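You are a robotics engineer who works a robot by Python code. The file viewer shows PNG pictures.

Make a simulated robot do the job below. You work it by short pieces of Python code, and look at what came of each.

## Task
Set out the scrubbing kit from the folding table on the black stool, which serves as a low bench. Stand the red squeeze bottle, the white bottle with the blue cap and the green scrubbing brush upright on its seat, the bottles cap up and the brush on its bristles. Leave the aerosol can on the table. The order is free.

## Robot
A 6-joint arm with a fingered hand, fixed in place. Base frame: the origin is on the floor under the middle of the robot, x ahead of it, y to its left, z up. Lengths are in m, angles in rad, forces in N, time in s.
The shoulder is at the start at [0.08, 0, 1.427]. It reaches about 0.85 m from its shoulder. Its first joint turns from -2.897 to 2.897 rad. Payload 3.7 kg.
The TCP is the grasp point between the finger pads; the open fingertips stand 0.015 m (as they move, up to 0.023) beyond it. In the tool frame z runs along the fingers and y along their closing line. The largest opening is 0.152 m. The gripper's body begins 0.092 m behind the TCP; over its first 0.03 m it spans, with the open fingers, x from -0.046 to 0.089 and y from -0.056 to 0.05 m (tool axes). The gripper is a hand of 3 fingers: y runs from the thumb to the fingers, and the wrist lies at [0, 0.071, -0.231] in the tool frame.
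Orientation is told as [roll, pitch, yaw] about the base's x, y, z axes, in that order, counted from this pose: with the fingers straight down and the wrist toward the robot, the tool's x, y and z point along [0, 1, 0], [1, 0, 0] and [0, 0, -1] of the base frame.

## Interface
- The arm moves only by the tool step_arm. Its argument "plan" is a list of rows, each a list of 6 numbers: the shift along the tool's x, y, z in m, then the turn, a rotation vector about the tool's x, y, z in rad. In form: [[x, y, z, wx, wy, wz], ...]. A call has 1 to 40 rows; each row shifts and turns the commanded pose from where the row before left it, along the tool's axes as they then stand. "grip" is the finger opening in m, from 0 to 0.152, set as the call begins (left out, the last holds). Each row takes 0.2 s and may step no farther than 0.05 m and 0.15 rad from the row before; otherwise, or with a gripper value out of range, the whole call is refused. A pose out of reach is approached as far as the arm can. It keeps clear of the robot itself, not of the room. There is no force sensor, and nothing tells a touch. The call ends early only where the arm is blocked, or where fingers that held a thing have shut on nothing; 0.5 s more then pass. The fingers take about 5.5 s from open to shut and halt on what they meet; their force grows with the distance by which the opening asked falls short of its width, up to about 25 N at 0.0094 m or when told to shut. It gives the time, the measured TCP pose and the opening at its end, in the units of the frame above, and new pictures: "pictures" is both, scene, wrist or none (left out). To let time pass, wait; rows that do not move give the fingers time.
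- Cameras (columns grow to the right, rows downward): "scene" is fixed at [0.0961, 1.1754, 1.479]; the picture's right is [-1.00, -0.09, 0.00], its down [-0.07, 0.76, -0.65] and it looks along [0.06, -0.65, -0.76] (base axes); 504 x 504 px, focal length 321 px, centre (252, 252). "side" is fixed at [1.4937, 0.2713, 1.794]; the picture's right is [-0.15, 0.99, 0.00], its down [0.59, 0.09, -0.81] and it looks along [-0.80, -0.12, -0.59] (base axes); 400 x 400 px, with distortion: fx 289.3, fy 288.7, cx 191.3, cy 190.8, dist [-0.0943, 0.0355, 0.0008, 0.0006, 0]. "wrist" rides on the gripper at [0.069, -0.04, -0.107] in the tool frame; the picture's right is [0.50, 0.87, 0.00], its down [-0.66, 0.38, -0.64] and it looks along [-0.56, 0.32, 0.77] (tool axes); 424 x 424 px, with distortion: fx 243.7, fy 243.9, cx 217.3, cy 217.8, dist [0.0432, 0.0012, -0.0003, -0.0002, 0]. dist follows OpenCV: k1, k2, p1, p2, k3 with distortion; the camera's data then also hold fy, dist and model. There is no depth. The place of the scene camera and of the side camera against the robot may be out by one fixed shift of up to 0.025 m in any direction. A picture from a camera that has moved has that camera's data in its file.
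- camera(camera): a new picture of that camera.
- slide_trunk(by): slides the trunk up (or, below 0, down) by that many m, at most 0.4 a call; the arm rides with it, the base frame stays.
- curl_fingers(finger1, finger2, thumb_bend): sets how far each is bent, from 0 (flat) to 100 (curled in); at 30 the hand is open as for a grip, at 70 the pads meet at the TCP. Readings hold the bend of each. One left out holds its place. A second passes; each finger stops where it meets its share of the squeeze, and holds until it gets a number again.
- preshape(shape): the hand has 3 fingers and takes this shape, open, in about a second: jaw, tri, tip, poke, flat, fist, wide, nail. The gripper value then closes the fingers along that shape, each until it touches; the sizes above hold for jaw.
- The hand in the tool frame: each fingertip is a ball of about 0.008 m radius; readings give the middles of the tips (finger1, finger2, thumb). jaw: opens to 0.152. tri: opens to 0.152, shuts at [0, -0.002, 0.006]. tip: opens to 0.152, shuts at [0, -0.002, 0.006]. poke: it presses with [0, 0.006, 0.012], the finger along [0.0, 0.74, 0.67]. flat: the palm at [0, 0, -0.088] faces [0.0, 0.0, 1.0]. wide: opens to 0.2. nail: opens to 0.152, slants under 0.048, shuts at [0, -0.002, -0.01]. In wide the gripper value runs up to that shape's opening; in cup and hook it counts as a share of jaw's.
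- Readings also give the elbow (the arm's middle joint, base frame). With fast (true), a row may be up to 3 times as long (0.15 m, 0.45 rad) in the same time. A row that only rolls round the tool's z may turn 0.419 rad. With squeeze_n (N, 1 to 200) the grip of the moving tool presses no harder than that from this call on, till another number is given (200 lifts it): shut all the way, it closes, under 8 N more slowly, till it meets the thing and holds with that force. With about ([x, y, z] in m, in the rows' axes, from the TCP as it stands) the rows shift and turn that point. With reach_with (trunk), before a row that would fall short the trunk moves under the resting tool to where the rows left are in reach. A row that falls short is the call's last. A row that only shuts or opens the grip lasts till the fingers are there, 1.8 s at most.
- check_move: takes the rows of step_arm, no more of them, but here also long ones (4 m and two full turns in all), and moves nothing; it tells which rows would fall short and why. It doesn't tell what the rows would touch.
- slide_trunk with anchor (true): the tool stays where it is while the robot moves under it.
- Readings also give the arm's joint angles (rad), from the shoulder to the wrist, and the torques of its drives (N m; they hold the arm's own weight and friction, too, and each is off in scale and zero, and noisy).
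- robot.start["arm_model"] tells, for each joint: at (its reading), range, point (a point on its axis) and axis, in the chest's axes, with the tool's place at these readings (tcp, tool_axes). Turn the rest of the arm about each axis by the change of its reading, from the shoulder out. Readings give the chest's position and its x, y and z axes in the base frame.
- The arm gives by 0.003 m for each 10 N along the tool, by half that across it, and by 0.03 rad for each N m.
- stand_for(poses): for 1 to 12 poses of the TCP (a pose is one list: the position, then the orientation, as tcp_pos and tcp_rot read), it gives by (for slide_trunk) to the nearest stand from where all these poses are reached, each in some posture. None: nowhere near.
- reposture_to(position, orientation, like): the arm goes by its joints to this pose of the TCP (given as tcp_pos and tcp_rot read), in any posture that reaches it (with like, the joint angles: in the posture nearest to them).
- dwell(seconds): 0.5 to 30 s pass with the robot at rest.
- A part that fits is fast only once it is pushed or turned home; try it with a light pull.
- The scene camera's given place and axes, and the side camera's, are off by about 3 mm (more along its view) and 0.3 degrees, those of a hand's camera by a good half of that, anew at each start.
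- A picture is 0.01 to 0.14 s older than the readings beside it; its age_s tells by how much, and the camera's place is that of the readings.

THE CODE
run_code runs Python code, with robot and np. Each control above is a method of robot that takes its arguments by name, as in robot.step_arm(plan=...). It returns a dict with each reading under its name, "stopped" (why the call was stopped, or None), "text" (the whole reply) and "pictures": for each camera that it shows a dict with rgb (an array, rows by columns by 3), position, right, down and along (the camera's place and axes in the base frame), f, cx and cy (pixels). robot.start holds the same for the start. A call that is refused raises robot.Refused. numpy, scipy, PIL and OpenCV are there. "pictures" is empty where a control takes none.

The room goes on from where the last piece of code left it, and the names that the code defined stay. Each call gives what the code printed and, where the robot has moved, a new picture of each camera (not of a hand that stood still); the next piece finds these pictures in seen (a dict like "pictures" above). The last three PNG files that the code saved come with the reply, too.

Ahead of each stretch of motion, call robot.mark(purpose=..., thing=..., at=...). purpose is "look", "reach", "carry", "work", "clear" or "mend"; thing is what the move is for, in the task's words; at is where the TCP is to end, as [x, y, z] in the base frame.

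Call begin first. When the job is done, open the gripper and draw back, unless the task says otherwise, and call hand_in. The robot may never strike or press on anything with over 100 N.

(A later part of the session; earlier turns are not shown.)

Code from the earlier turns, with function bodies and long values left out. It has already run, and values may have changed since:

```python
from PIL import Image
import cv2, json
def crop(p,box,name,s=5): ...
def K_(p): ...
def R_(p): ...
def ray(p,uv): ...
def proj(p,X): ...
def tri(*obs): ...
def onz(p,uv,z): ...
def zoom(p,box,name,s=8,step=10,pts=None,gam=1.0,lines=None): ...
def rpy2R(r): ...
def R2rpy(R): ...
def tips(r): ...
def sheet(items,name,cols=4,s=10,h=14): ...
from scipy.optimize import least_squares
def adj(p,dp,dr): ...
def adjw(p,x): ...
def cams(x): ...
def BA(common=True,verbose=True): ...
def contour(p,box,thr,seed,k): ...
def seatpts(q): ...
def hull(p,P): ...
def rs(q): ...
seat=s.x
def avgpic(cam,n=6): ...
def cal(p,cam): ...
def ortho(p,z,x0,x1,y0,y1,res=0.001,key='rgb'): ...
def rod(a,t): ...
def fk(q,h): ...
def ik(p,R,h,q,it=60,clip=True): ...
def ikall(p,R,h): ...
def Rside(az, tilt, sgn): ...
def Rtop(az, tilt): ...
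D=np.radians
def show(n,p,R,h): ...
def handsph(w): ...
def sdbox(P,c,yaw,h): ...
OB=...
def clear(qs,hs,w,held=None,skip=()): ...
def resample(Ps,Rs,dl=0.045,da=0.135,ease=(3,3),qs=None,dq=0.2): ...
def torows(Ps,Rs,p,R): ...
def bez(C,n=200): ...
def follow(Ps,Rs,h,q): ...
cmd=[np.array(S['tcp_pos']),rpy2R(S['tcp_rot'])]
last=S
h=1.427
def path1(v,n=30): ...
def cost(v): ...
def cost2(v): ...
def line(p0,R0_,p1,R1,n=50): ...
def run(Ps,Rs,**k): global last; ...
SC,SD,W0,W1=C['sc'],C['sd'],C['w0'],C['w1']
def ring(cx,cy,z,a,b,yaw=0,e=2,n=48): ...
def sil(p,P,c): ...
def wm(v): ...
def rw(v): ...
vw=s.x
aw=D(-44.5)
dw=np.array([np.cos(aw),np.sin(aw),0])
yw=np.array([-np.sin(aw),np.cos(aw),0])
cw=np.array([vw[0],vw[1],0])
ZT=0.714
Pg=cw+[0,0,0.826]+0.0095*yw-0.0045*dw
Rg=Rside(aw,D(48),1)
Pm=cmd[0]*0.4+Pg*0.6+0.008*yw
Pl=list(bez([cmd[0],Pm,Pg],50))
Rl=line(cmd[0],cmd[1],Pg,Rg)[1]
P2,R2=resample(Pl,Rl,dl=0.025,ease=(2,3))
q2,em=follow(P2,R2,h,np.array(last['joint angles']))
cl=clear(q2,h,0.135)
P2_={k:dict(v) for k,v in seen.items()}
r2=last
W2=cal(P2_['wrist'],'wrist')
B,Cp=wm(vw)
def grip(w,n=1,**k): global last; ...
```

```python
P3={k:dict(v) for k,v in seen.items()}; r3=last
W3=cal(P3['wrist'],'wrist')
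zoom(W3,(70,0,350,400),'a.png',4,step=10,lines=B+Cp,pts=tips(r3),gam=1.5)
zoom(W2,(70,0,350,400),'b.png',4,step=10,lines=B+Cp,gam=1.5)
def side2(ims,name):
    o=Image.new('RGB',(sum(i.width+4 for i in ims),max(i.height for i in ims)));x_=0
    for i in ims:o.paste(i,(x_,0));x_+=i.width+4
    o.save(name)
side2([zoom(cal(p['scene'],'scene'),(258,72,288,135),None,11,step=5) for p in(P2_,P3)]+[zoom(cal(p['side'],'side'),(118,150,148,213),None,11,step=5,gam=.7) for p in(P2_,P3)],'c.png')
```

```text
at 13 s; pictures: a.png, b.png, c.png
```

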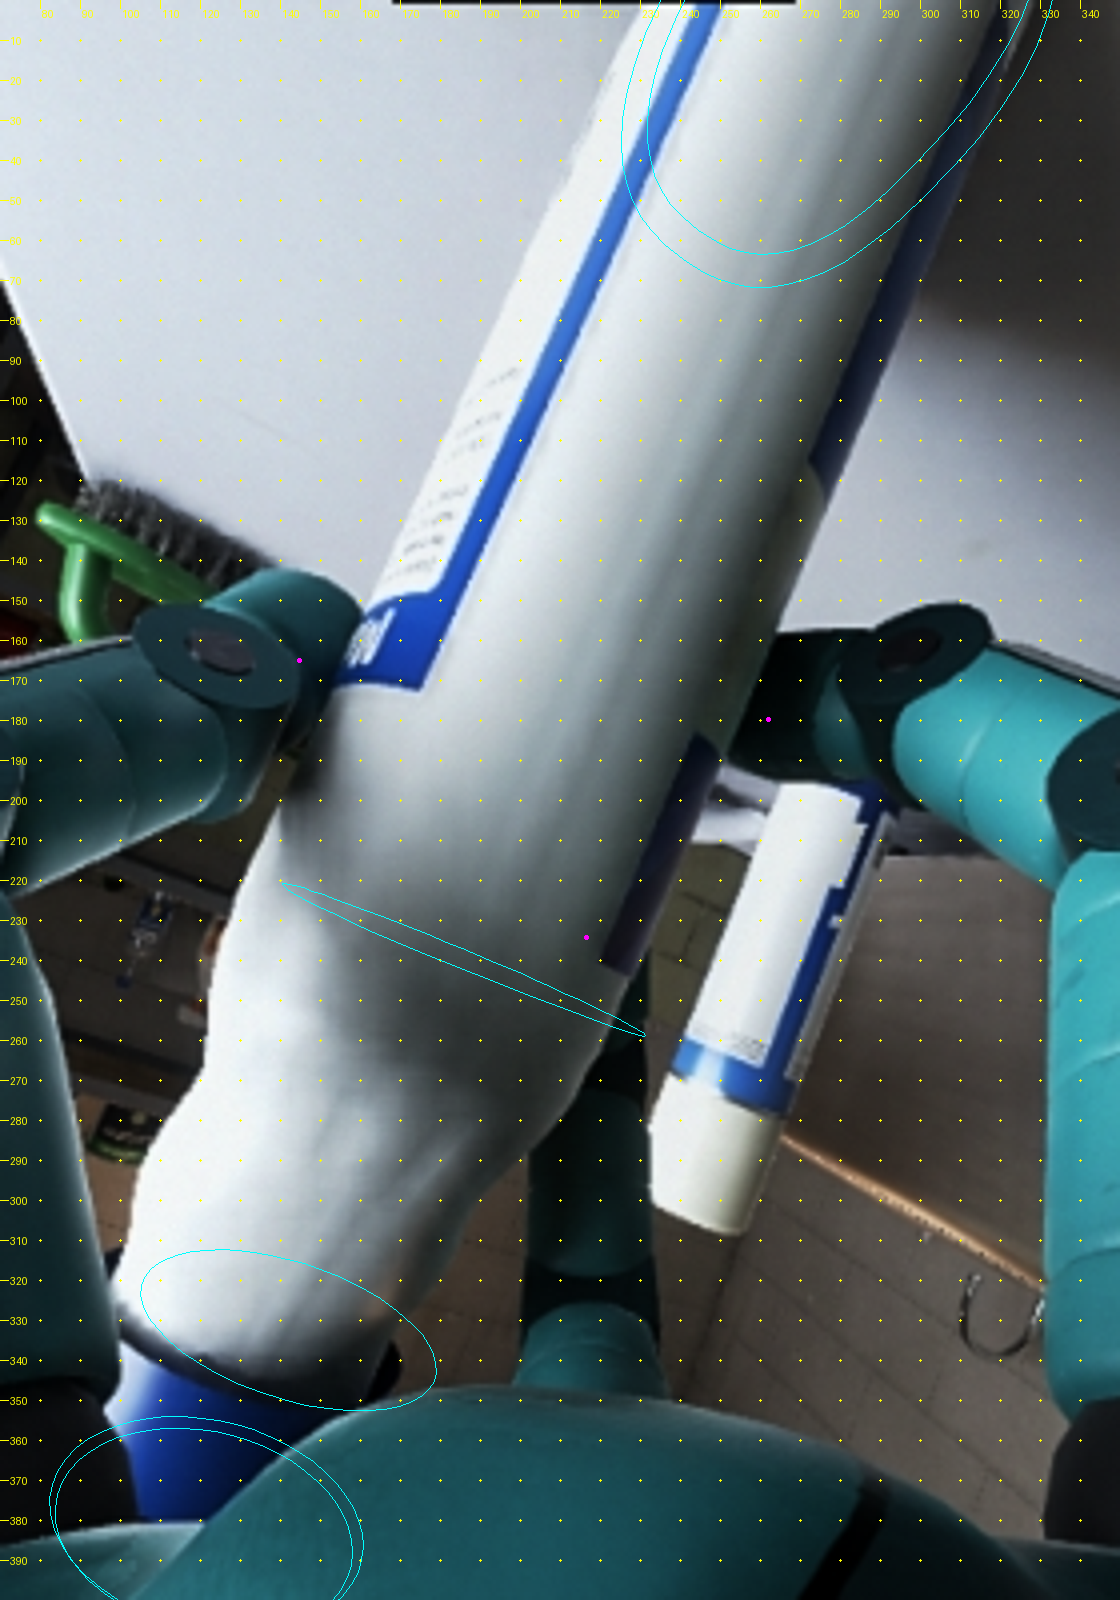

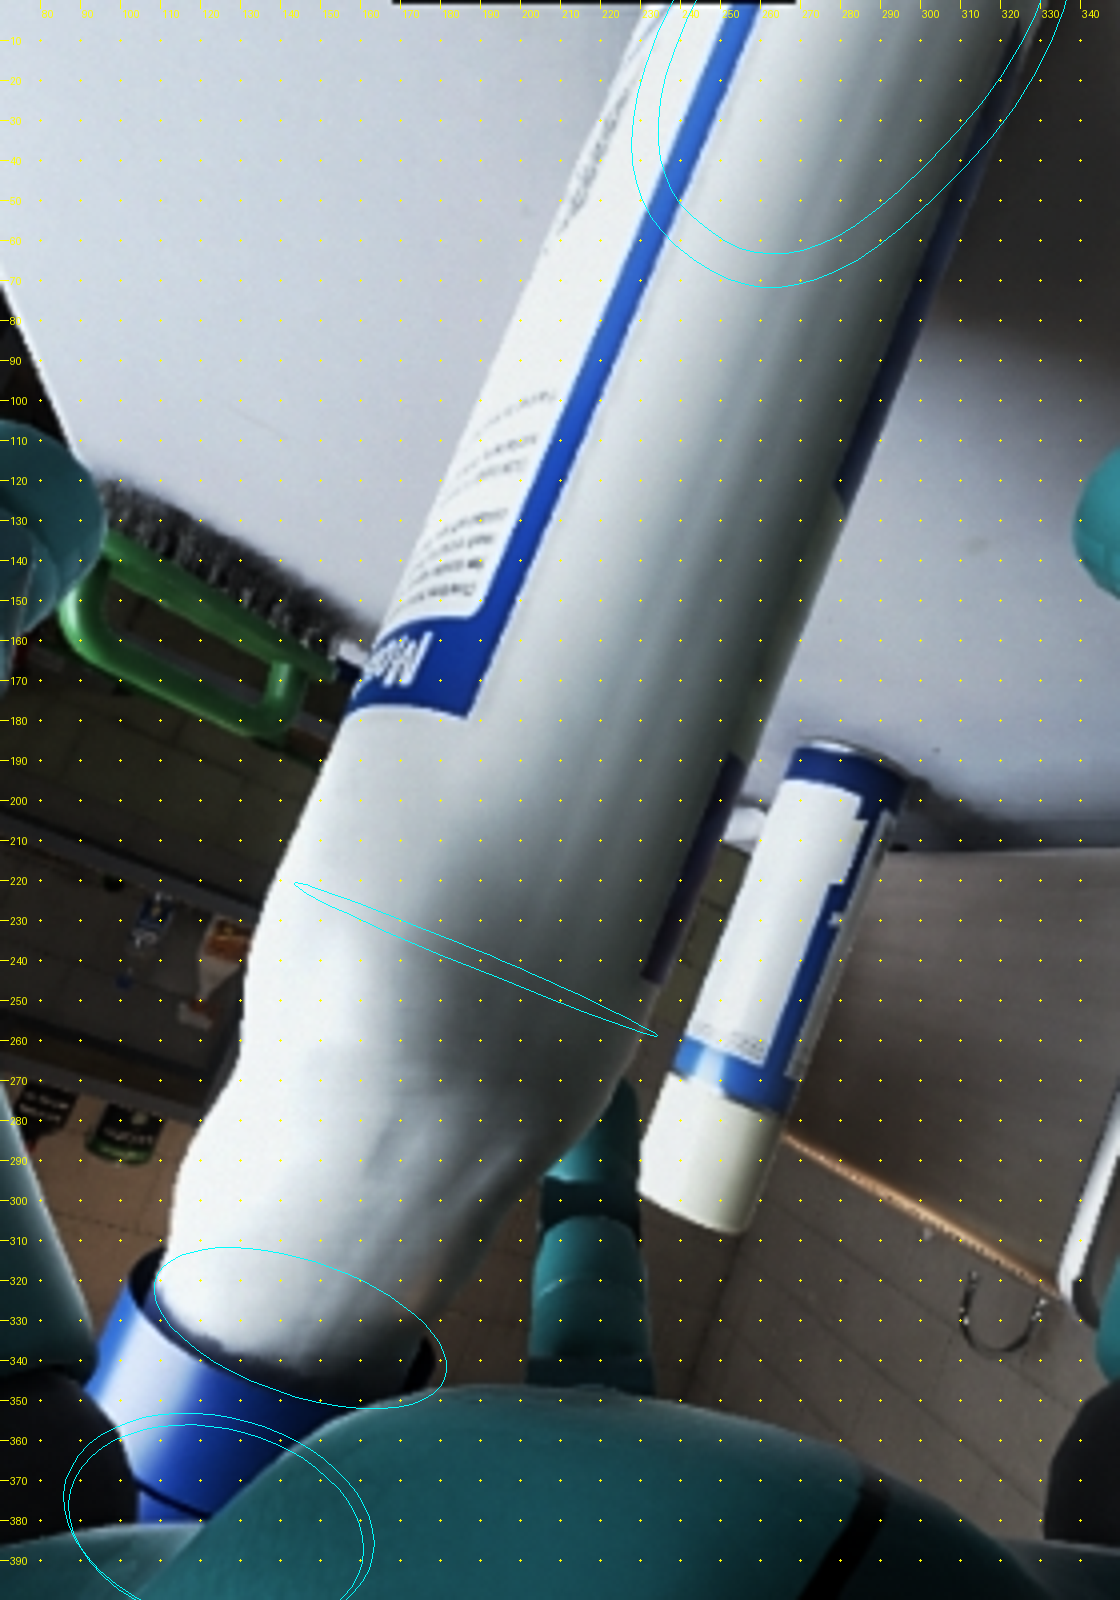

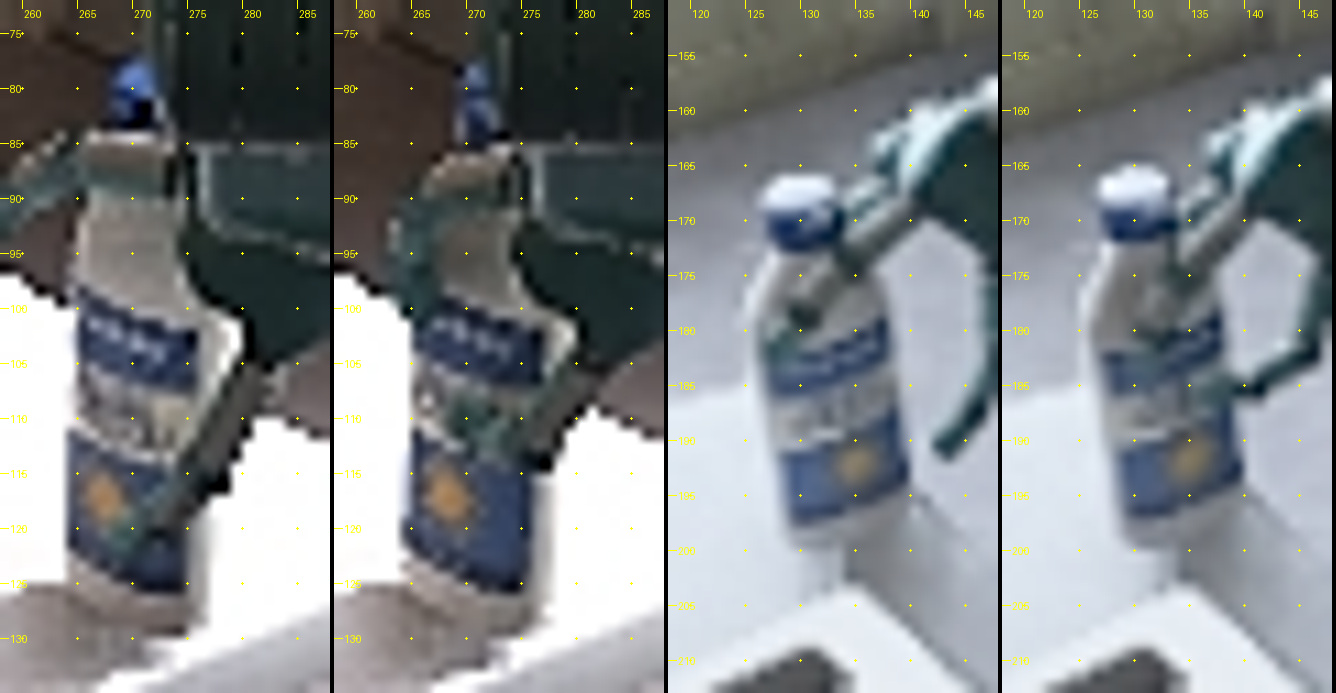

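```python
def pose(r): return np.array(r['tcp_pos']),rpy2R(r['tcp_rot'])
def hh(): return last['chest position'][2]-0.0011
pg,Rgm=pose(r3)
cb=cw-0.005*yw
HW=np.array([[*(Rgm.T@(cb+s_*0.018*dw+[0,0,z]-pg)),0.025] for s_ in(-1,1) for z in(0.735,0.77,0.81,0.85)]+[[*(Rgm.T@(cb+[0,0,0.905]-pg)),0.025]])
wbase=Rgm.T@(cb+[0,0,ZT]-pg)
def lowres(Ps,Rs,h,q):
    out=[];es=[]
    for P,R in zip(Ps,Rs):
        q,e=ik(P,R,h,q,15,clip=False);out.append(q);es.append(e)
    return np.array(out),np.array(es)
def elbow(w,h):
    d=w-[0.08,0,h]; rr=np.hypot(d[0],d[1]); L=np.linalg.norm(d); a,b=0.343,0.264
    al=np.arctan2(d[2],rr)-np.arccos(np.clip((a*a+L*L-b*b)/(2*a*L),-1,1))
    return np.array([0.08+a*np.cos(al)*d[0]/rr,a*np.cos(al)*d[1]/rr,h+a*np.sin(al)]),L
azp=D(103); Pend=np.array([0.19,0.69,1.04])
A0=np.r_[cmd[0],aw]; A5=np.r_[Pend,azp]
def path2(v,n=40): return bez([A0,A0+[0,0,0.08,0],v[:4],v[4:8],v[8:],A5],n)
Hs=np.vstack([handsph(0.056),HW])
def cost(v):
    A=path2(v);r=list((np.diff(A,axis=0)*[10,10,10,2]).ravel())+list((np.diff(A,2,axis=0)*[30,30,30,6]).ravel())
    for a in A:
        R=Rside(a[3],D(48),1);Pp=Hs[:,:3]@R.T+a[:3]
        for n,m in(('toaster',0.05),('red',0.055),('can',0.055)):
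            c,y,h_=OB[n]; r.append(80*max(0,m-(sdbox(Pp,np.array(c),y,np.array(h_))-Hs[:,3]).min()))
        e,L=elbow(a[:3]+R@[0,0.071,-0.231],h)
        c,y,h_=OB['column']; r.append(80*max(0,0.085-sdbox(e[None],np.array(c),y,np.array(h_))[0])); r.append(80*max(0,0.29-L))
    return np.array(r)
s=least_squares(cost,[0.3,-0.25,1.05,-0.3,0.45,0,1.05,0.5,0.35,0.4,1.05,1.3],max_nfev=30)
A=path2(s.x,200); Rl=[Rside(a[3],D(48),1) for a in A]
qn=np.array(last['joint angles']);Q,em=follow(A[:,:3],Rl,h,qn)
Ps,Rs=resample(A[:,:3],Rl,dl=0.042,qs=Q,ease=(4,4))
qs,em=follow(Ps,Rs,h,qn);print(len(Ps),em)
for P,R,q in list(zip(Ps,Rs,qs)): print(P,R[:,2],q)
print(clear(qs,h,0.056,HW,skip=('white','wcap')))
print(robot.check_move(plan=torows(Ps,Rs,*cmd))['text'])
```

```text
37 0.07045425170963227
[ 0.147 -0.261  0.836] [ 0.531 -0.52  -0.669] [ 1.642 -0.529  0.     1.743  0.102 -0.183 -2.207]
[ 0.149 -0.258  0.856] [ 0.541 -0.509 -0.669] [ 1.649 -0.559  0.     1.838  0.17  -0.251 -2.285]
[ 0.155 -0.252  0.875] [ 0.563 -0.485 -0.669] [ 1.666 -0.588  0.     1.926  0.298 -0.322 -2.435]
[ 0.165 -0.241  0.894] [ 0.596 -0.444 -0.669] [ 1.696 -0.617  0.     2.012  0.464 -0.411 -2.634]
[ 0.178 -0.227  0.911] [ 0.637 -0.383 -0.669] [ 1.735 -0.642  0.     2.087  0.621 -0.525 -2.833]
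[ 0.194 -0.208  0.927] [ 0.682 -0.296 -0.669] [ 1.774 -0.661  0.     2.157  0.751 -0.673 -3.002]
[ 0.209 -0.19   0.94 ] [ 0.715 -0.201 -0.669] [ 1.794 -0.666  0.     2.21   0.825 -0.817 -3.002]
[ 0.224 -0.172  0.951] [ 0.736 -0.103 -0.669] [ 1.786 -0.66   0.     2.25   0.866 -0.942 -3.002]
[ 0.237 -0.154  0.961] [ 0.743 -0.003 -0.669] [ 1.746 -0.647  0.     2.283  0.887 -1.044 -3.002]
[ 0.25  -0.137  0.969] [ 0.737  0.097 -0.669] [ 1.681 -0.628  0.     2.31   0.897 -1.128 -3.002]
[ 0.262 -0.121  0.978] [ 0.717  0.195 -0.669] [ 1.6   -0.602  0.     2.332  0.902 -1.199 -3.002]
[ 0.273 -0.105  0.986] [ 0.684  0.29  -0.669] [ 1.508 -0.571  0.     2.35   0.906 -1.263 -3.002]
[ 0.283 -0.088  0.993] [ 0.639  0.379 -0.669] [ 1.409 -0.536  0.     2.363  0.909 -1.321 -3.002]
[ 0.292 -0.071  1.001] [ 0.582  0.462 -0.669] [ 1.306 -0.497  0.     2.374  0.914 -1.375 -3.002]
[ 0.3   -0.053  1.008] [ 0.515  0.536 -0.669] [ 1.198 -0.458  0.     2.381  0.919 -1.424 -3.002]
[ 0.307 -0.034  1.015] [ 0.438  0.6   -0.669] [ 1.085 -0.418  0.     2.386  0.924 -1.467 -3.002]
[ 0.314 -0.012  1.022] [ 0.354  0.654 -0.669] [ 0.964 -0.379  0.     2.39   0.927 -1.503 -3.002]
[0.319 0.012 1.029] [ 0.262  0.695 -0.669] [ 0.832 -0.343  0.     2.393  0.927 -1.528 -3.002]
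[0.322 0.042 1.035] [ 0.166  0.724 -0.669] [ 0.681 -0.312  0.     2.397  0.918 -1.538 -3.002]
[0.323 0.079 1.041] [ 0.068  0.74  -0.669] [ 0.497 -0.286  0.     2.403  0.891 -1.524 -2.981]
[0.322 0.119 1.046] [-0.014  0.743 -0.669] [ 0.297 -0.27   0.     2.409  0.838 -1.481 -2.914]
[0.317 0.159 1.048] [-0.07   0.74  -0.669] [ 0.097 -0.26   0.     2.412  0.761 -1.415 -2.832]
[0.311 0.199 1.05 ] [-0.108  0.735 -0.669] [-0.102 -0.249  0.     2.409  0.659 -1.34  -2.731]
[0.303 0.239 1.05 ] [-0.133  0.731 -0.669] [-0.302 -0.229  0.     2.394  0.535 -1.267 -2.61 ]
[0.295 0.28  1.05 ] [-0.149  0.728 -0.669] [-0.498 -0.194  0.     2.363  0.392 -1.207 -2.472]
[0.285 0.32  1.049] [-0.158  0.726 -0.669] [-0.675 -0.146  0.     2.316  0.247 -1.165 -2.333]
[0.275 0.361 1.048] [-0.163  0.725 -0.669] [-0.829 -0.085  0.     2.252  0.11  -1.14  -2.201]
[0.265 0.402 1.046] [-0.164  0.725 -0.669] [-0.96  -0.014  0.     2.171 -0.013 -1.124 -2.083]
[0.254 0.442 1.045] [-0.163  0.725 -0.669] [-1.069  0.064  0.     2.073 -0.119 -1.11  -1.979]
[0.243 0.483 1.044] [-0.16   0.726 -0.669] [-1.159  0.148  0.     1.958 -0.21  -1.093 -1.885]
[0.232 0.524 1.042] [-0.158  0.726 -0.669] [-1.233  0.238  0.     1.826 -0.289 -1.069 -1.799]
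[0.222 0.564 1.041] [-0.156  0.727 -0.669] [-1.294  0.335  0.     1.675 -0.357 -1.035 -1.718]
[0.211 0.605 1.04 ] [-0.156  0.727 -0.669] [-1.343  0.44   0.     1.5   -0.42  -0.988 -1.637]
[0.201 0.644 1.04 ] [-0.159  0.726 -0.669] [-1.381  0.552  0.     1.302 -0.477 -0.924 -1.556]
[0.195 0.669 1.04 ] [-0.162  0.725 -0.669] [-1.401  0.633  0.     1.153 -0.517 -0.871 -1.499]
[0.192 0.683 1.04 ] [-0.165  0.724 -0.669] [-1.411  0.686  0.     1.053 -0.543 -0.833 -1.461]
[0.19 0.69 1.04] [-0.167  0.724 -0.669] [-1.415  0.712  0.     1.002 -0.556 -0.814 -1.441]
{('hand', 'table'): (0.079, 0), ('hand', 'column'): (0.063, 7), ('arm', 'column'): (0.027, 19), ('held', 'table'): (0.005, 0), ('held', 'toaster'): (0.081, 10)}
would fall short: row 7, 8, 9, 11 (row 7: joint 6 at its end (1 is at the shoulder); short by 0.018 m and 0.087 rad; another posture of the arm reaches the last pose; with reach_with the robot looks for a place from which the rows are in reach)
fingertips at the last pose, as now bent (base frame): [[0.179, 0.675, 1.021], [0.173, 0.705, 1.055], [0.23, 0.704, 1.037]]
at 13 s; pictures: scene, wrist, side
```

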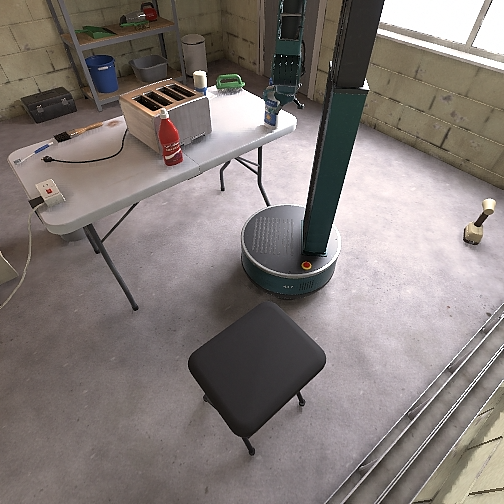

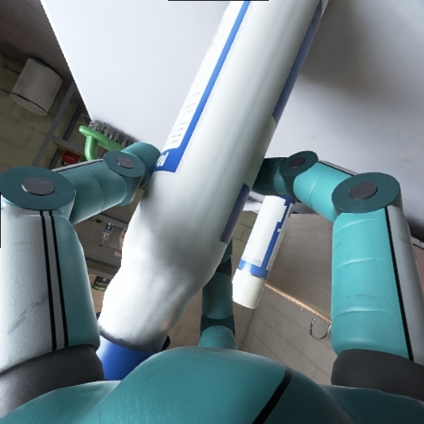

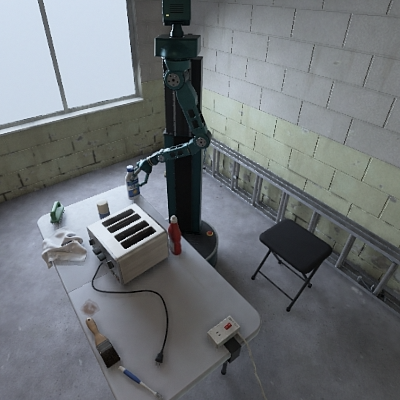

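```python
def cost3(v):
    A=path2(v);r=[]
    for a in A:
        w=a[:3]+Rside(a[3],D(48),1)@[0,0.071,-0.231]; r.append(10*max(0,a[3]-np.arctan2(w[1],w[0]-0.08)-D(76)))
    return np.r_[cost(v),r]
s=least_squares(cost3,[0.3,-0.25,1.05,-0.3,0.45,0,1.05,0.5,0.35,0.4,1.05,1.3],max_nfev=30)
A=path2(s.x,200); Rl=[Rside(a[3],D(48),1) for a in A]
Q,em=follow(A[:,:3],Rl,h,qn)
Ps,Rs=resample(A[:,:3],Rl,dl=0.042,qs=Q,ease=(4,4))
qs,em=follow(Ps,Rs,h,qn);print(len(Ps),em)
for P,R,q in list(zip(Ps,Rs,qs)): print(P,R[:,2],q)
print(clear(qs,h,0.056,HW,skip=('white','wcap')))
print(robot.check_move(plan=torows(Ps,Rs,*cmd))['text'])
```

```text
35 3.3371758577061304e-05
[ 0.147 -0.261  0.836] [ 0.531 -0.52  -0.669] [ 1.638 -0.528  0.     1.743  0.083 -0.182 -2.187]
[ 0.152 -0.261  0.856] [ 0.54  -0.511 -0.669] [ 1.617 -0.552  0.     1.837  0.044 -0.253 -2.145]
[ 0.164 -0.26   0.885] [ 0.562 -0.486 -0.669] [ 1.561 -0.575  0.     1.96   0.004 -0.353 -2.101]
[ 0.188 -0.258  0.919] [ 0.601 -0.437 -0.669] [ 1.462 -0.583  0.     2.097 -0.023 -0.481 -2.069]
[ 0.216 -0.255  0.949] [ 0.642 -0.374 -0.669] [ 1.357 -0.566  0.     2.207 -0.025 -0.608 -2.067]
[ 0.246 -0.251  0.977] [ 0.68  -0.3   -0.669] [ 1.256 -0.524  0.     2.294 -0.007 -0.737 -2.088]
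[ 0.279 -0.245  1.002] [ 0.711 -0.216 -0.669] [ 1.164 -0.459  0.     2.358  0.027 -0.867 -2.125]
[ 0.312 -0.238  1.026] [ 0.733 -0.121 -0.669] [ 1.081 -0.373  0.     2.399  0.072 -0.995 -2.171]
[ 0.345 -0.227  1.045] [ 0.743 -0.023 -0.669] [ 1.007 -0.282  0.     2.413  0.125 -1.106 -2.219]
[ 0.373 -0.211  1.057] [ 0.739  0.076 -0.669] [ 0.942 -0.207  0.     2.408  0.184 -1.183 -2.268]
[ 0.394 -0.187  1.063] [ 0.723  0.174 -0.669] [ 0.882 -0.17   0.     2.399  0.248 -1.223 -2.324]
[ 0.405 -0.155  1.062] [ 0.693  0.268 -0.669] [ 0.823 -0.171  0.     2.398  0.313 -1.237 -2.384]
[ 0.409 -0.116  1.059] [ 0.651  0.358 -0.669] [ 0.756 -0.195  0.     2.405  0.373 -1.24  -2.443]
[ 0.409 -0.075  1.056] [ 0.598  0.441 -0.669] [ 0.676 -0.225  0.     2.415  0.42  -1.237 -2.493]
[ 0.407 -0.034  1.052] [ 0.537  0.514 -0.669] [ 0.581 -0.253  0.     2.424  0.45  -1.232 -2.527]
[0.403 0.007 1.05 ] [ 0.468  0.577 -0.669] [ 0.469 -0.272  0.     2.428  0.464 -1.224 -2.545]
[0.398 0.049 1.048] [ 0.393  0.631 -0.669] [ 0.34  -0.28   0.     2.426  0.462 -1.213 -2.546]
[0.393 0.09  1.047] [ 0.315  0.673 -0.669] [ 0.198 -0.277  0.     2.418  0.444 -1.2   -2.53 ]
[0.386 0.131 1.045] [ 0.238  0.704 -0.669] [ 0.049 -0.262  0.     2.401  0.413 -1.186 -2.5  ]
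[0.379 0.171 1.044] [ 0.162  0.725 -0.669] [-0.102 -0.235  0.     2.376  0.373 -1.172 -2.461]
[0.371 0.212 1.044] [ 0.091  0.738 -0.669] [-0.249 -0.198  0.     2.341  0.33  -1.161 -2.418]
[0.362 0.253 1.043] [ 0.025  0.743 -0.669] [-0.387 -0.151  0.     2.297  0.286 -1.15  -2.375]
[0.352 0.293 1.042] [-0.035  0.742 -0.669] [-0.515 -0.097  0.     2.242  0.242 -1.139 -2.332]
[0.341 0.333 1.042] [-0.087  0.738 -0.669] [-0.633 -0.038  0.     2.178  0.199 -1.126 -2.291]
[0.329 0.373 1.042] [-0.131  0.731 -0.669] [-0.741  0.025  0.     2.105  0.155 -1.108 -2.249]
[0.316 0.412 1.041] [-0.168  0.724 -0.669] [-0.839  0.091  0.     2.023  0.109 -1.087 -2.205]
[0.302 0.451 1.041] [-0.196  0.717 -0.669] [-0.931  0.16   0.     1.931  0.059 -1.06  -2.156]
[0.287 0.49  1.041] [-0.215  0.711 -0.669] [-1.016  0.23   0.     1.831  0.002 -1.029 -2.098]
[0.271 0.528 1.041] [-0.226  0.708 -0.669] [-1.097  0.304  0.     1.72  -0.065 -0.993 -2.028]
[0.255 0.566 1.04 ] [-0.228  0.707 -0.669] [-1.174  0.381  0.     1.597 -0.144 -0.955 -1.941]
[0.237 0.604 1.04 ] [-0.221  0.709 -0.669] [-1.248  0.464  0.     1.457 -0.239 -0.914 -1.833]
[0.218 0.64  1.04 ] [-0.205  0.714 -0.669] [-1.32   0.556  0.     1.295 -0.355 -0.873 -1.696]
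[0.203 0.667 1.04 ] [-0.187  0.719 -0.669] [-1.372  0.634  0.     1.151 -0.456 -0.842 -1.571]
[0.194 0.683 1.04 ] [-0.174  0.723 -0.669] [-1.401  0.686  0.     1.053 -0.523 -0.823 -1.485]
[0.19 0.69 1.04] [-0.167  0.724 -0.669] [-1.415  0.712  0.     1.002 -0.556 -0.814 -1.441]
{('hand', 'table'): (0.079, 0), ('hand', 'column'): (0.074, 0), ('arm', 'column'): (0.024, 17), ('held', 'table'): (0.005, 0), ('held', 'toaster'): (0.048, 12), ('held', 'can'): (0.055, 9), ('held', 'red'): (0.042, 16)}
every row is in reach
fingertips at the last pose, as now bent (base frame): [[0.179, 0.675, 1.021], [0.173, 0.705, 1.055], [0.23, 0.704, 1.036]]
at 13 s; pictures: scene, wrist, side
```

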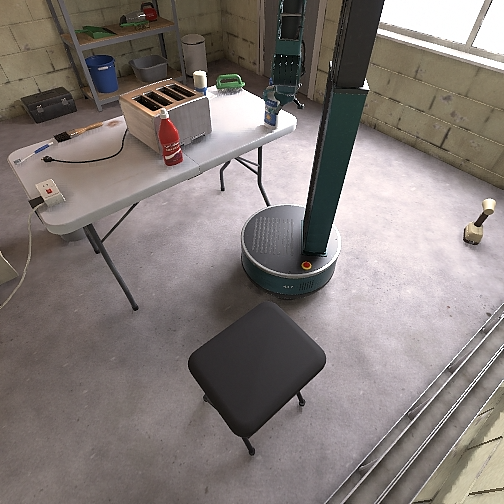

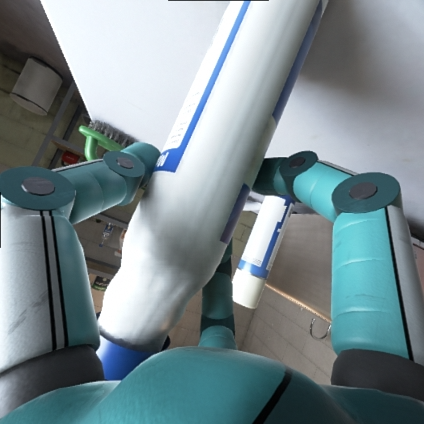

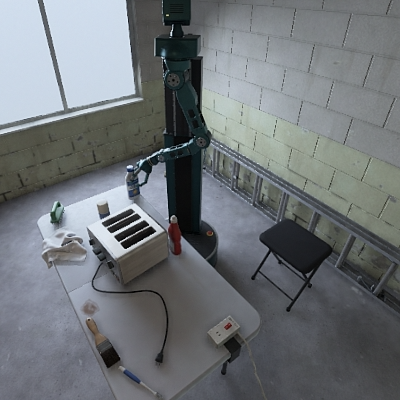

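```python
robot.mark(purpose='carry',thing='white bottle with the blue cap',at=[0.185,0.755,0.567])
r=run(Ps[:2],Rs[:2],pictures='wrist')
def shift(a,b,box):
    ga=cv2.cvtColor(a['rgb'],cv2.COLOR_RGB2GRAY);gb=cv2.cvtColor(b['rgb'],cv2.COLOR_RGB2GRAY)
    t=ga[box[1]:box[3],box[0]:box[2]];x0,y0=max(0,box[0]-25),max(0,box[1]-25)
    m=cv2.matchTemplate(gb[y0:box[3]+25,x0:box[2]+25],t,cv2.TM_CCOEFF_NORMED);_,v,_,l=cv2.minMaxLoc(m);return l[0]+x0-box[0],l[1]+y0-box[1],round(v,2)
sh=shift(P3['wrist'],r['pictures']['wrist'],(165,135,195,180));print(sh)
if max(abs(sh[0]),abs(sh[1]))<=4 and r['grip_width']>0.05:
    r=run(Ps[2:],Rs[2:])
```

```text
t: 14.1
tcp_pos: [0.1538, -0.2618, 0.8567]
tcp_rot: [-0.833, -0.002, 0.812]
grip_width: 0.0558
shape: jaw
bend: [61.0, 61.0, 52.0]
fingertips: [[0.0238, 0.0136, 0.0037], [-0.0222, 0.0128, 0.0038], [-0.0001, -0.0424, 0.0058]]
joint angles: [1.611, -0.553, 0.0, 1.843, 0.021, -0.262, -2.122]
joint torques: [-0.12, 0.23, 0.61, 6.31, 0.55, 1.66, 0.4]
elbow: [0.0826, 0.1511, 1.1162]
joints allow a turn about the tool's z of: [5.934, 0.0]
trunk travel left (down, up): [-0.787, 0.053]
chest position: [0.0009, -0.0001, 1.428]
chest axes: [[1.0, -0.0001, 0.0], [0.0001, 1.0, -0.0002], [0.0, 0.0002, 1.0]]
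err [ 2.264 -0.622  0.395] [ 0.271  0.119 -0.028]
(1, -2, 0.99)
t: 21.3
tcp_pos: [0.1891, 0.6892, 1.0392]
tcp_rot: [-0.834, -0.006, -2.915]
grip_width: 0.0564
shape: jaw
bend: [61.0, 61.0, 52.0]
fingertips: [[0.0233, 0.0138, 0.0039], [-0.023, 0.013, 0.0042], [-0.0001, -0.0424, 0.0058]]
joint angles: [-1.414, 0.707, 0.0, 1.018, -0.545, -0.826, -1.454]
joint torques: [0.22, 17.77, 0.67, 7.24, -0.24, 1.38, 0.36]
elbow: [0.1184, 0.2449, 1.1905]
joints allow a turn about the tool's z of: [1.396, -0.698]
trunk travel left (down, up): [-0.787, 0.053]
chest position: [-0.0004, 0.0006, 1.4262]
chest axes: [[1.0, 0.0, -0.0001], [0.0, 1.0, -0.0006], [0.0001, 0.0006, 1.0]]
err [-0.9 -0.8 -0.8] [-0.287  0.287 -0.017]
at 21 s; pictures: scene, wrist, side
```

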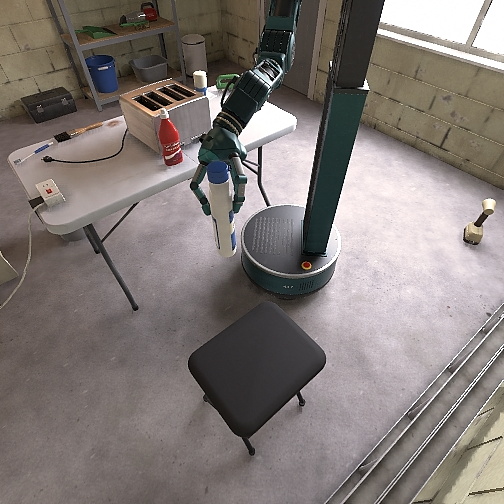

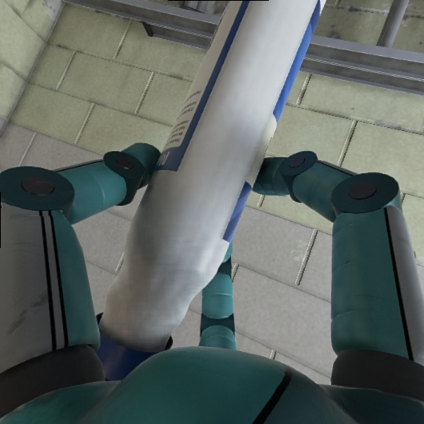

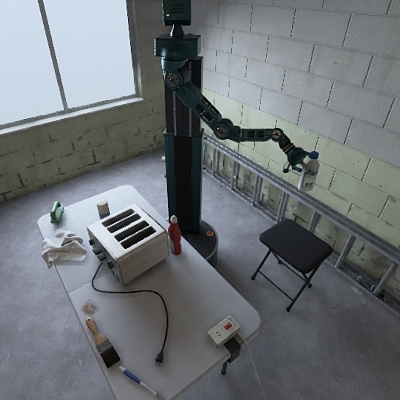

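```python
P4={k:dict(v) for k,v in seen.items()}; r4=last
print(shift(P3['wrist'],P4['wrist'],(165,135,195,180)))
def heldlines(r,L,pg,Rgm,off=0):
    p,R=pose(r); return [((l+off-pg)@Rgm)@R.T+p for l in L]
L=heldlines(r4,B+Cp,pg,Rgm,-0.005*yw)
side2([zoom(cal(P4['scene'],'scene'),(185,150,255,265),None,9,step=5,lines=L,pts=tips(r4),gam=.7),zoom(cal(P4['side'],'side'),(285,140,330,200),None,15,step=5,lines=L,pts=tips(r4),gam=.7)],'a.png')
side2([zoom(cal(P4['scene'],'scene'),(185,150,255,265),None,9,step=5,gam=.7),zoom(cal(P4['side'],'side'),(285,140,330,200),None,15,step=5,gam=.7)],'b.png')
```

```text
(2, -1, 0.92)
at 21 s; pictures: a.png, b.png
```

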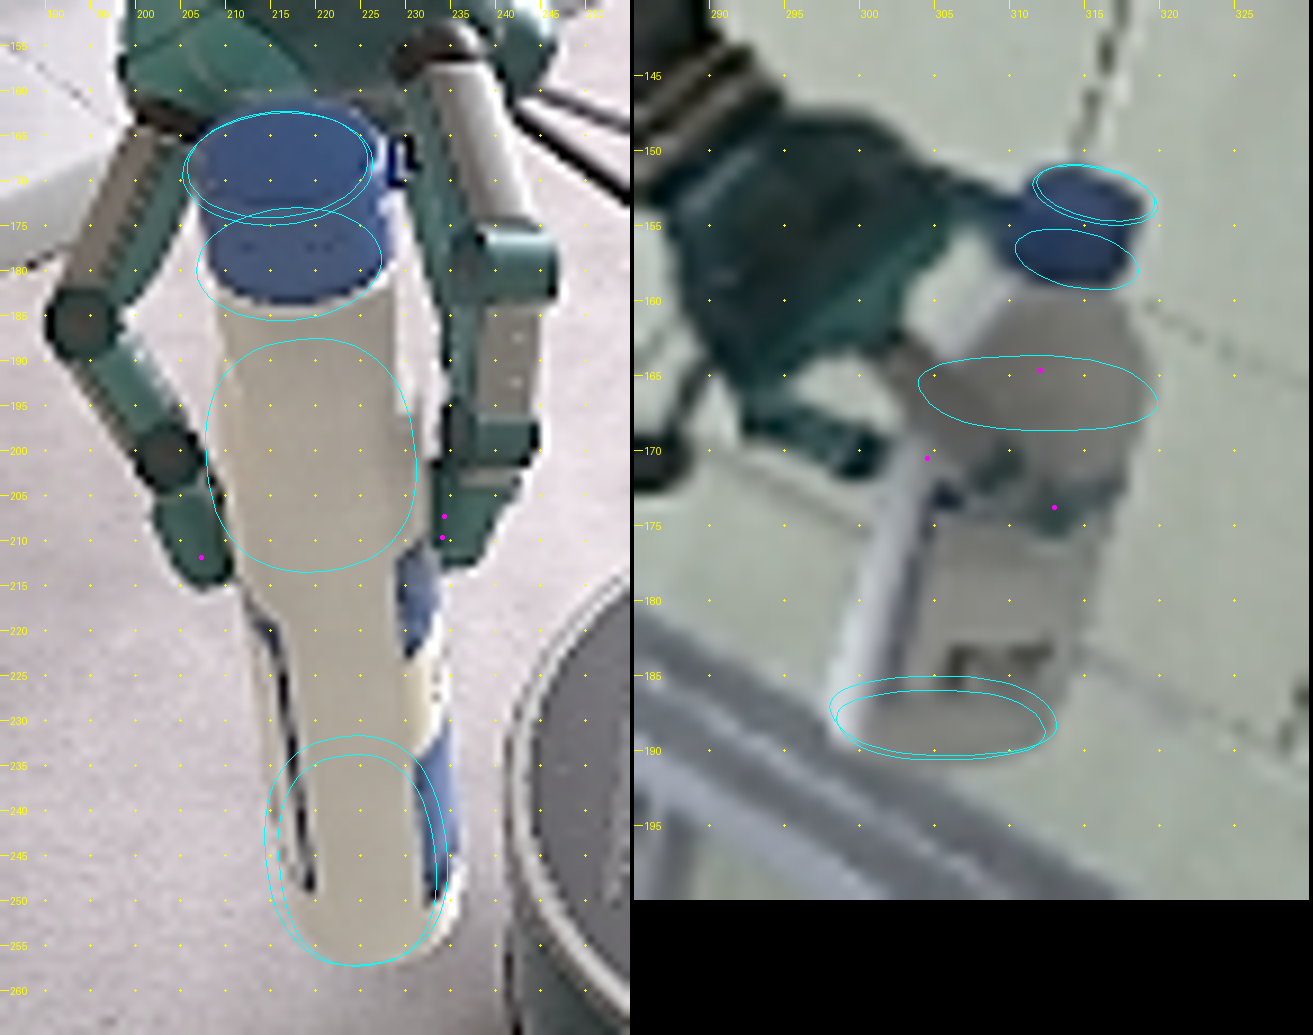

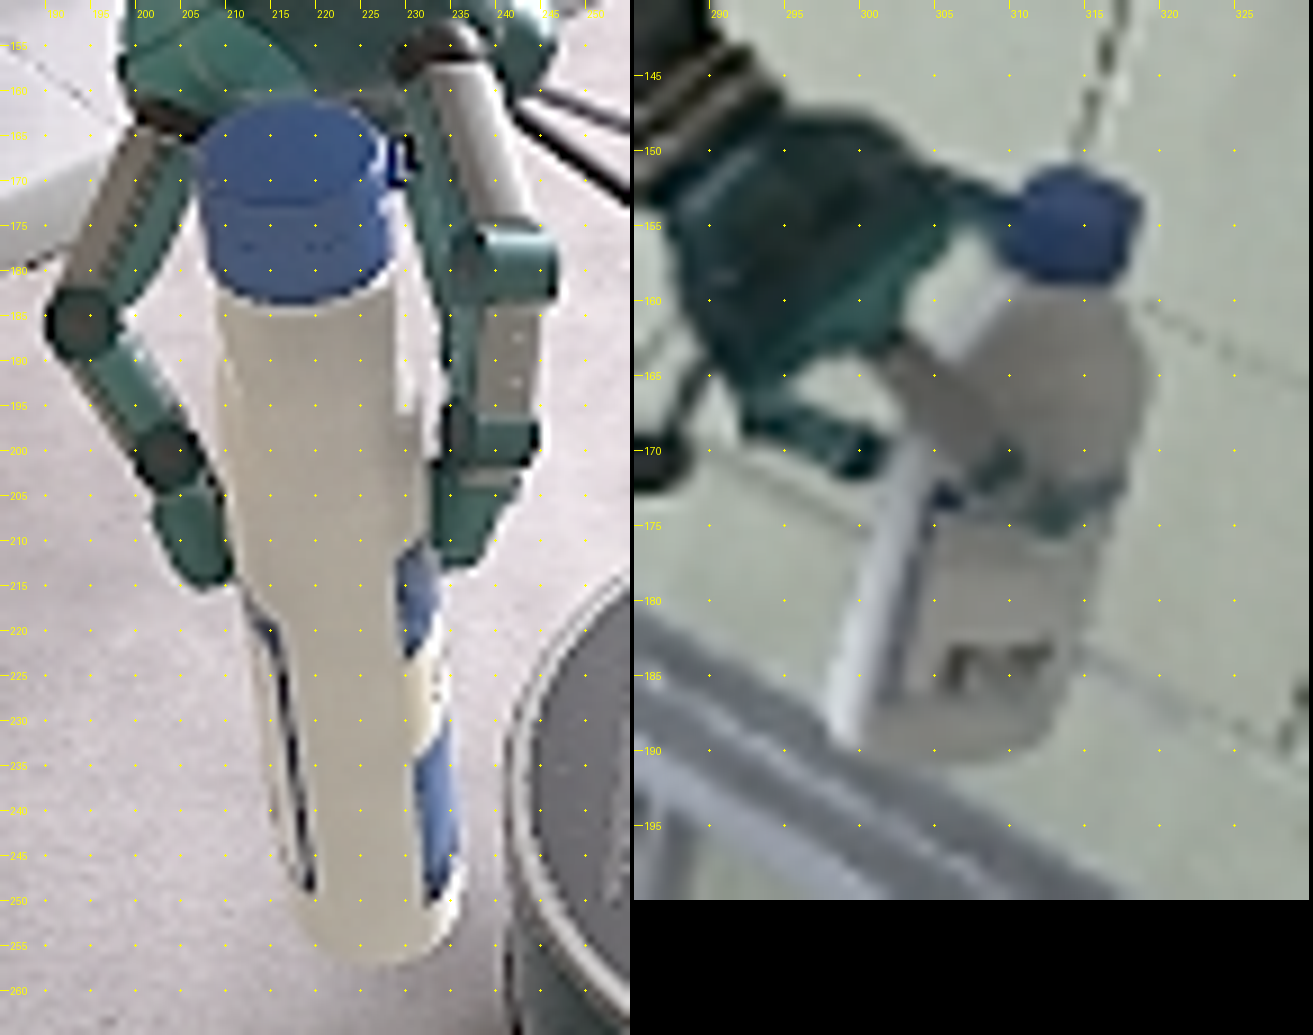

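```python
def slide(by,**k):
    global last
    z0=last['trunk travel left (down, up)'][0]
    r=robot.slide_trunk(by=by,**k); last=r; print(r['text'])
    if not k.get('anchor'): cmd[0]=cmd[0]+[0,0,z0-r['trunk travel left (down, up)'][0]]
    print('cmd',cmd[0],'err',(np.array(r['tcp_pos'])-cmd[0])*1000); return r
r=slide(-0.4)
```

```text
t: 27.1
tcp_pos: [0.1903, 0.6885, 0.6403]
tcp_rot: [-0.84, 0.0, -2.913]
grip_width: 0.0564
shape: jaw
bend: [61.0, 61.0, 52.0]
fingertips: [[0.0233, 0.0138, 0.0039], [-0.023, 0.013, 0.0042], [-0.0001, -0.0424, 0.0058]]
joint angles: [-1.415, 0.702, 0.0, 1.023, -0.553, -0.819, -1.449]
joint torques: [0.09, 17.75, 0.57, 6.64, -0.33, 1.49, 0.42]
elbow: [0.1171, 0.2422, 0.7918]
trunk travel left (down, up): [-0.387, 0.453]
chest position: [0.0006, 0.0005, 1.0283]
chest axes: [[1.0, 0.0, -0.0001], [0.0, 1.0, -0.0008], [0.0001, 0.0008, 1.0]]
cmd [0.19 0.69 0.64] err [ 0.3 -1.5  0.3]
at 27 s; pictures: scene, wrist, side
```

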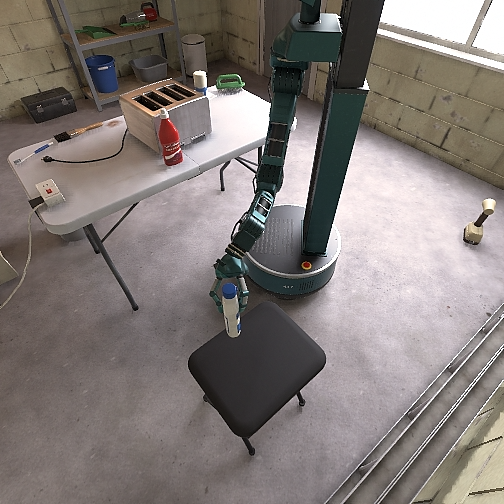

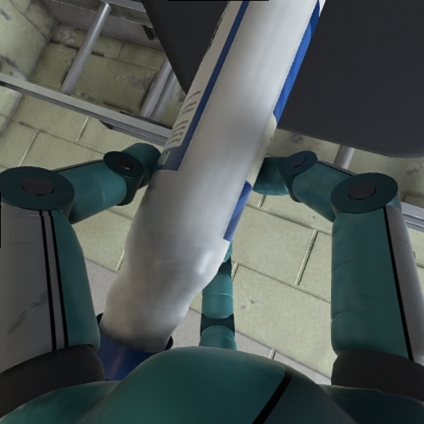

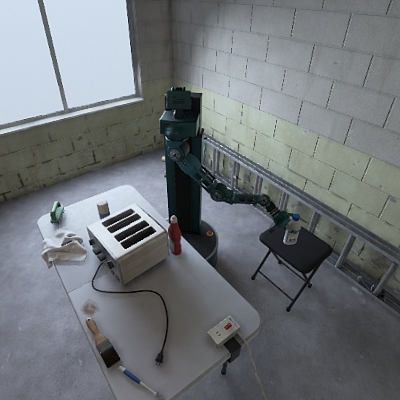

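```python
P5={k:dict(v) for k,v in seen.items()}; r5=last; W5=cal(P5['wrist'],'wrist')
from scipy.ndimage import map_coordinates
def snap(p,P,ok,rad=4,step=4,mincon=6):
    # move points of the model outline to the strongest dark->bright edge along the normal
    q=proj(p,P);H=hull(p,P);v=q[H.vertices];g=cv2.GaussianBlur(p['rgb'].astype(np.float32).mean(2),(0,0),0.6);out=[]
    v=np.vstack([v,v[:1]]);sL=np.r_[0,np.cumsum(np.linalg.norm(np.diff(v,axis=0),axis=1))]
    for t in np.arange(0,sL[-1],step):
        i=np.searchsorted(sL,t,'right')-1;d=(v[i+1]-v[i])/(sL[i+1]-sL[i]);c=v[i]+d*(t-sL[i]);n=np.array([d[1],-d[0]])
        if not ok(*c):continue
        ts=np.arange(-rad,rad+.01,0.1);pp=c+ts[:,None]*n-0.5
        pr=np.mean([map_coordinates(g,[pp[:,1]+k*d[1],pp[:,0]+k*d[0]],order=3) for k in(-1,0,1)],0);gr=np.gradient(pr,0.1);j=gr.argmax()
        if gr[j]>mincon and 2<j<len(ts)-3:out.append(c+ts[j]*n)
    return np.array(out)
def front(p,P): return P[((P-p['position'])@p['along'])/np.linalg.norm(P-p['position'],axis=1)>0.35]
Pse=seatpts(seat)
sv=[(SC,snap(SC,Pse,lambda u,v:True,3,4)),(SD,snap(SD,Pse,lambda u,v:True,3,2)),(W0,snap(W0,front(W0,Pse),lambda u,v:v>5 and u>252,3,3)),
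    (W5,snap(W5,front(W5,Pse),lambda u,v:(v>5 and v<85 and u<182) or (285<u<418 and v>100),8,4))]
def rs(q):
    P=seatpts(q);return np.array(sum([sil(p,front(p,P),c) for p,c in sv],[]))
s=least_squares(rs,seat,loss='cauchy',f_scale=0.4,x_scale=0.01);seat2=s.x;print(seat2.round(4).tolist(),np.median(abs(s.fun)),[len(c) for _,c in sv])
print(np.round(sil(W5,front(W5,seatpts(seat2)),sv[3][1]),1))
zoom(W5,(110,0,424,190),'a.png',4,step=20,pts=front(W5,seatpts(seat2)),gam=.6)
```

```text
[0.1166, 0.7598, 0.7946, 0.1944, 0.1601, 0.0516, 0.4593, 0.0393, 0.0304] 0.14350898543965585 [93, 91, 16, 56]
[-0.6 -0.9 -1.  -1.  -1.  -0.7 -0.6 -0.3 -0.3 -0.3 -0.3 -0.1 -0.2 -0.1 -0.   0.2 -0.  -0.   0.2  0.4 -0.   0.2  0.1 -0.   0.1  0.2  0.2  0.2  0.2  0.2  0.4
  0.1  0.2  0.1  0.1  0.2  0.1  0.1 -0.   0.3  0.1 -0.  -0.   0.2 -0.1  0.   0.1  0.1  0.1  0.   0.1  0.2 -0.  -0.  -0.1 -0.1]
at 27 s; pictures: a.png
```

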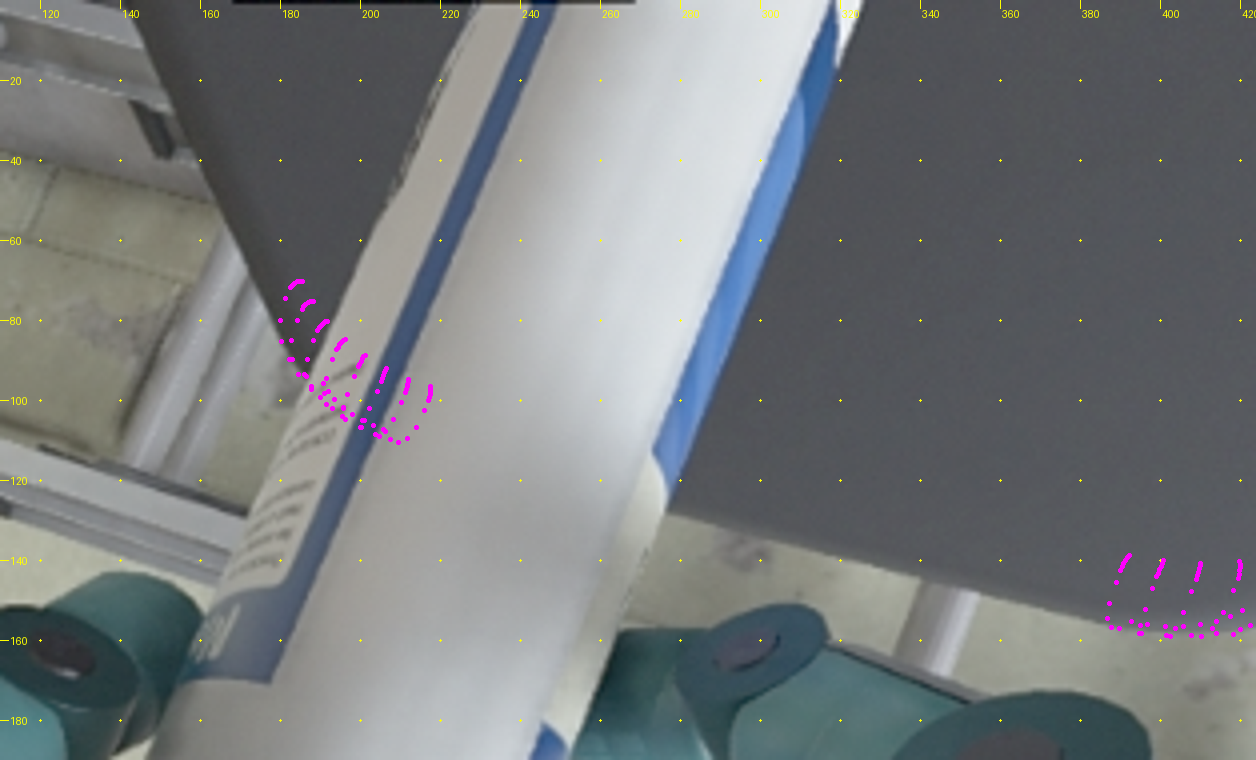

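```python
OB['seat']=([0.1166,0.76,0.44],0.795,[0.194,0.16,0.02])
Ppl=np.array([0.195,0.755,0.580]); Rpl=Rside(azp,D(47.5),1)
q,e=ik(Ppl-[0,0,0.02],Rpl,0.85,np.array(last['joint angles']));print(q,e)
assert e<1e-3 and q[3]>0.35
r=slide(-0.18,anchor=True)
Pl=list(bez([cmd[0],Ppl+[0,0,0.045],Ppl],50)); Rl=line(cmd[0],cmd[1],Ppl,Rpl)[1]
P2,R2=resample(Pl,Rl,dl=0.022,ease=(2,4))
print(robot.check_move(plan=torows(P2,R2,*cmd))['text'])
r=run(P2,R2)
```

```text
[-1.425  1.066  0.     0.638 -0.569 -0.817 -1.429] 0.00011067748507702326
t: 30.4
tcp_pos: [0.1906, 0.6889, 0.6407]
tcp_rot: [-0.84, 0.0, -2.913]
grip_width: 0.0564
shape: jaw
bend: [61.0, 61.0, 52.0]
fingertips: [[0.0233, 0.0138, 0.0039], [-0.023, 0.013, 0.0042], [-0.0001, -0.0424, 0.0058]]
joint angles: [-1.414, 0.88, 0.0, 1.368, -0.41, -1.285, -1.724]
joint torques: [0.03, 17.99, 0.65, 5.94, -0.19, 1.6, 0.43]
elbow: [0.1235, 0.2803, 0.6557]
trunk travel left (down, up): [-0.207, 0.633]
chest position: [-0.0001, 0.0011, 0.8475]
chest axes: [[1.0, 0.0, -0.0002], [0.0, 1.0, -0.0008], [0.0002, 0.0008, 1.0]]
cmd [0.19 0.69 0.64] err [ 0.6 -1.1  0.7]
every row is in reach
fingertips at the last pose, as now bent (base frame): [[0.184, 0.738, 0.561], [0.178, 0.769, 0.595], [0.235, 0.767, 0.577]]
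t: 32.3
tcp_pos: [0.1947, 0.7536, 0.5813]
tcp_rot: [-0.832, 0.002, -2.909]
grip_width: 0.0564
shape: jaw
bend: [61.0, 61.0, 52.0]
fingertips: [[0.0233, 0.0138, 0.0039], [-0.023, 0.013, 0.0042], [-0.0001, -0.0424, 0.0058]]
joint angles: [-1.422, 1.056, 0.0, 0.744, -0.522, -0.892, -1.499]
joint torques: [-0.21, 20.27, 0.85, 6.91, -0.29, 1.32, 0.37]
elbow: [0.1277, 0.313, 0.7119]
joints allow a turn about the tool's z of: [0.349, -0.873]
trunk travel left (down, up): [-0.207, 0.633]
chest position: [-0.0, 0.0011, 0.8475]
chest axes: [[1.0, 0.0, -0.0002], [0.0, 1.0, -0.0008], [0.0002, 0.0008, 1.0]]
err [-0.3 -1.4  1.3] [ 0.192 -0.073  0.327]
at 32 s; pictures: scene, wrist, side
```

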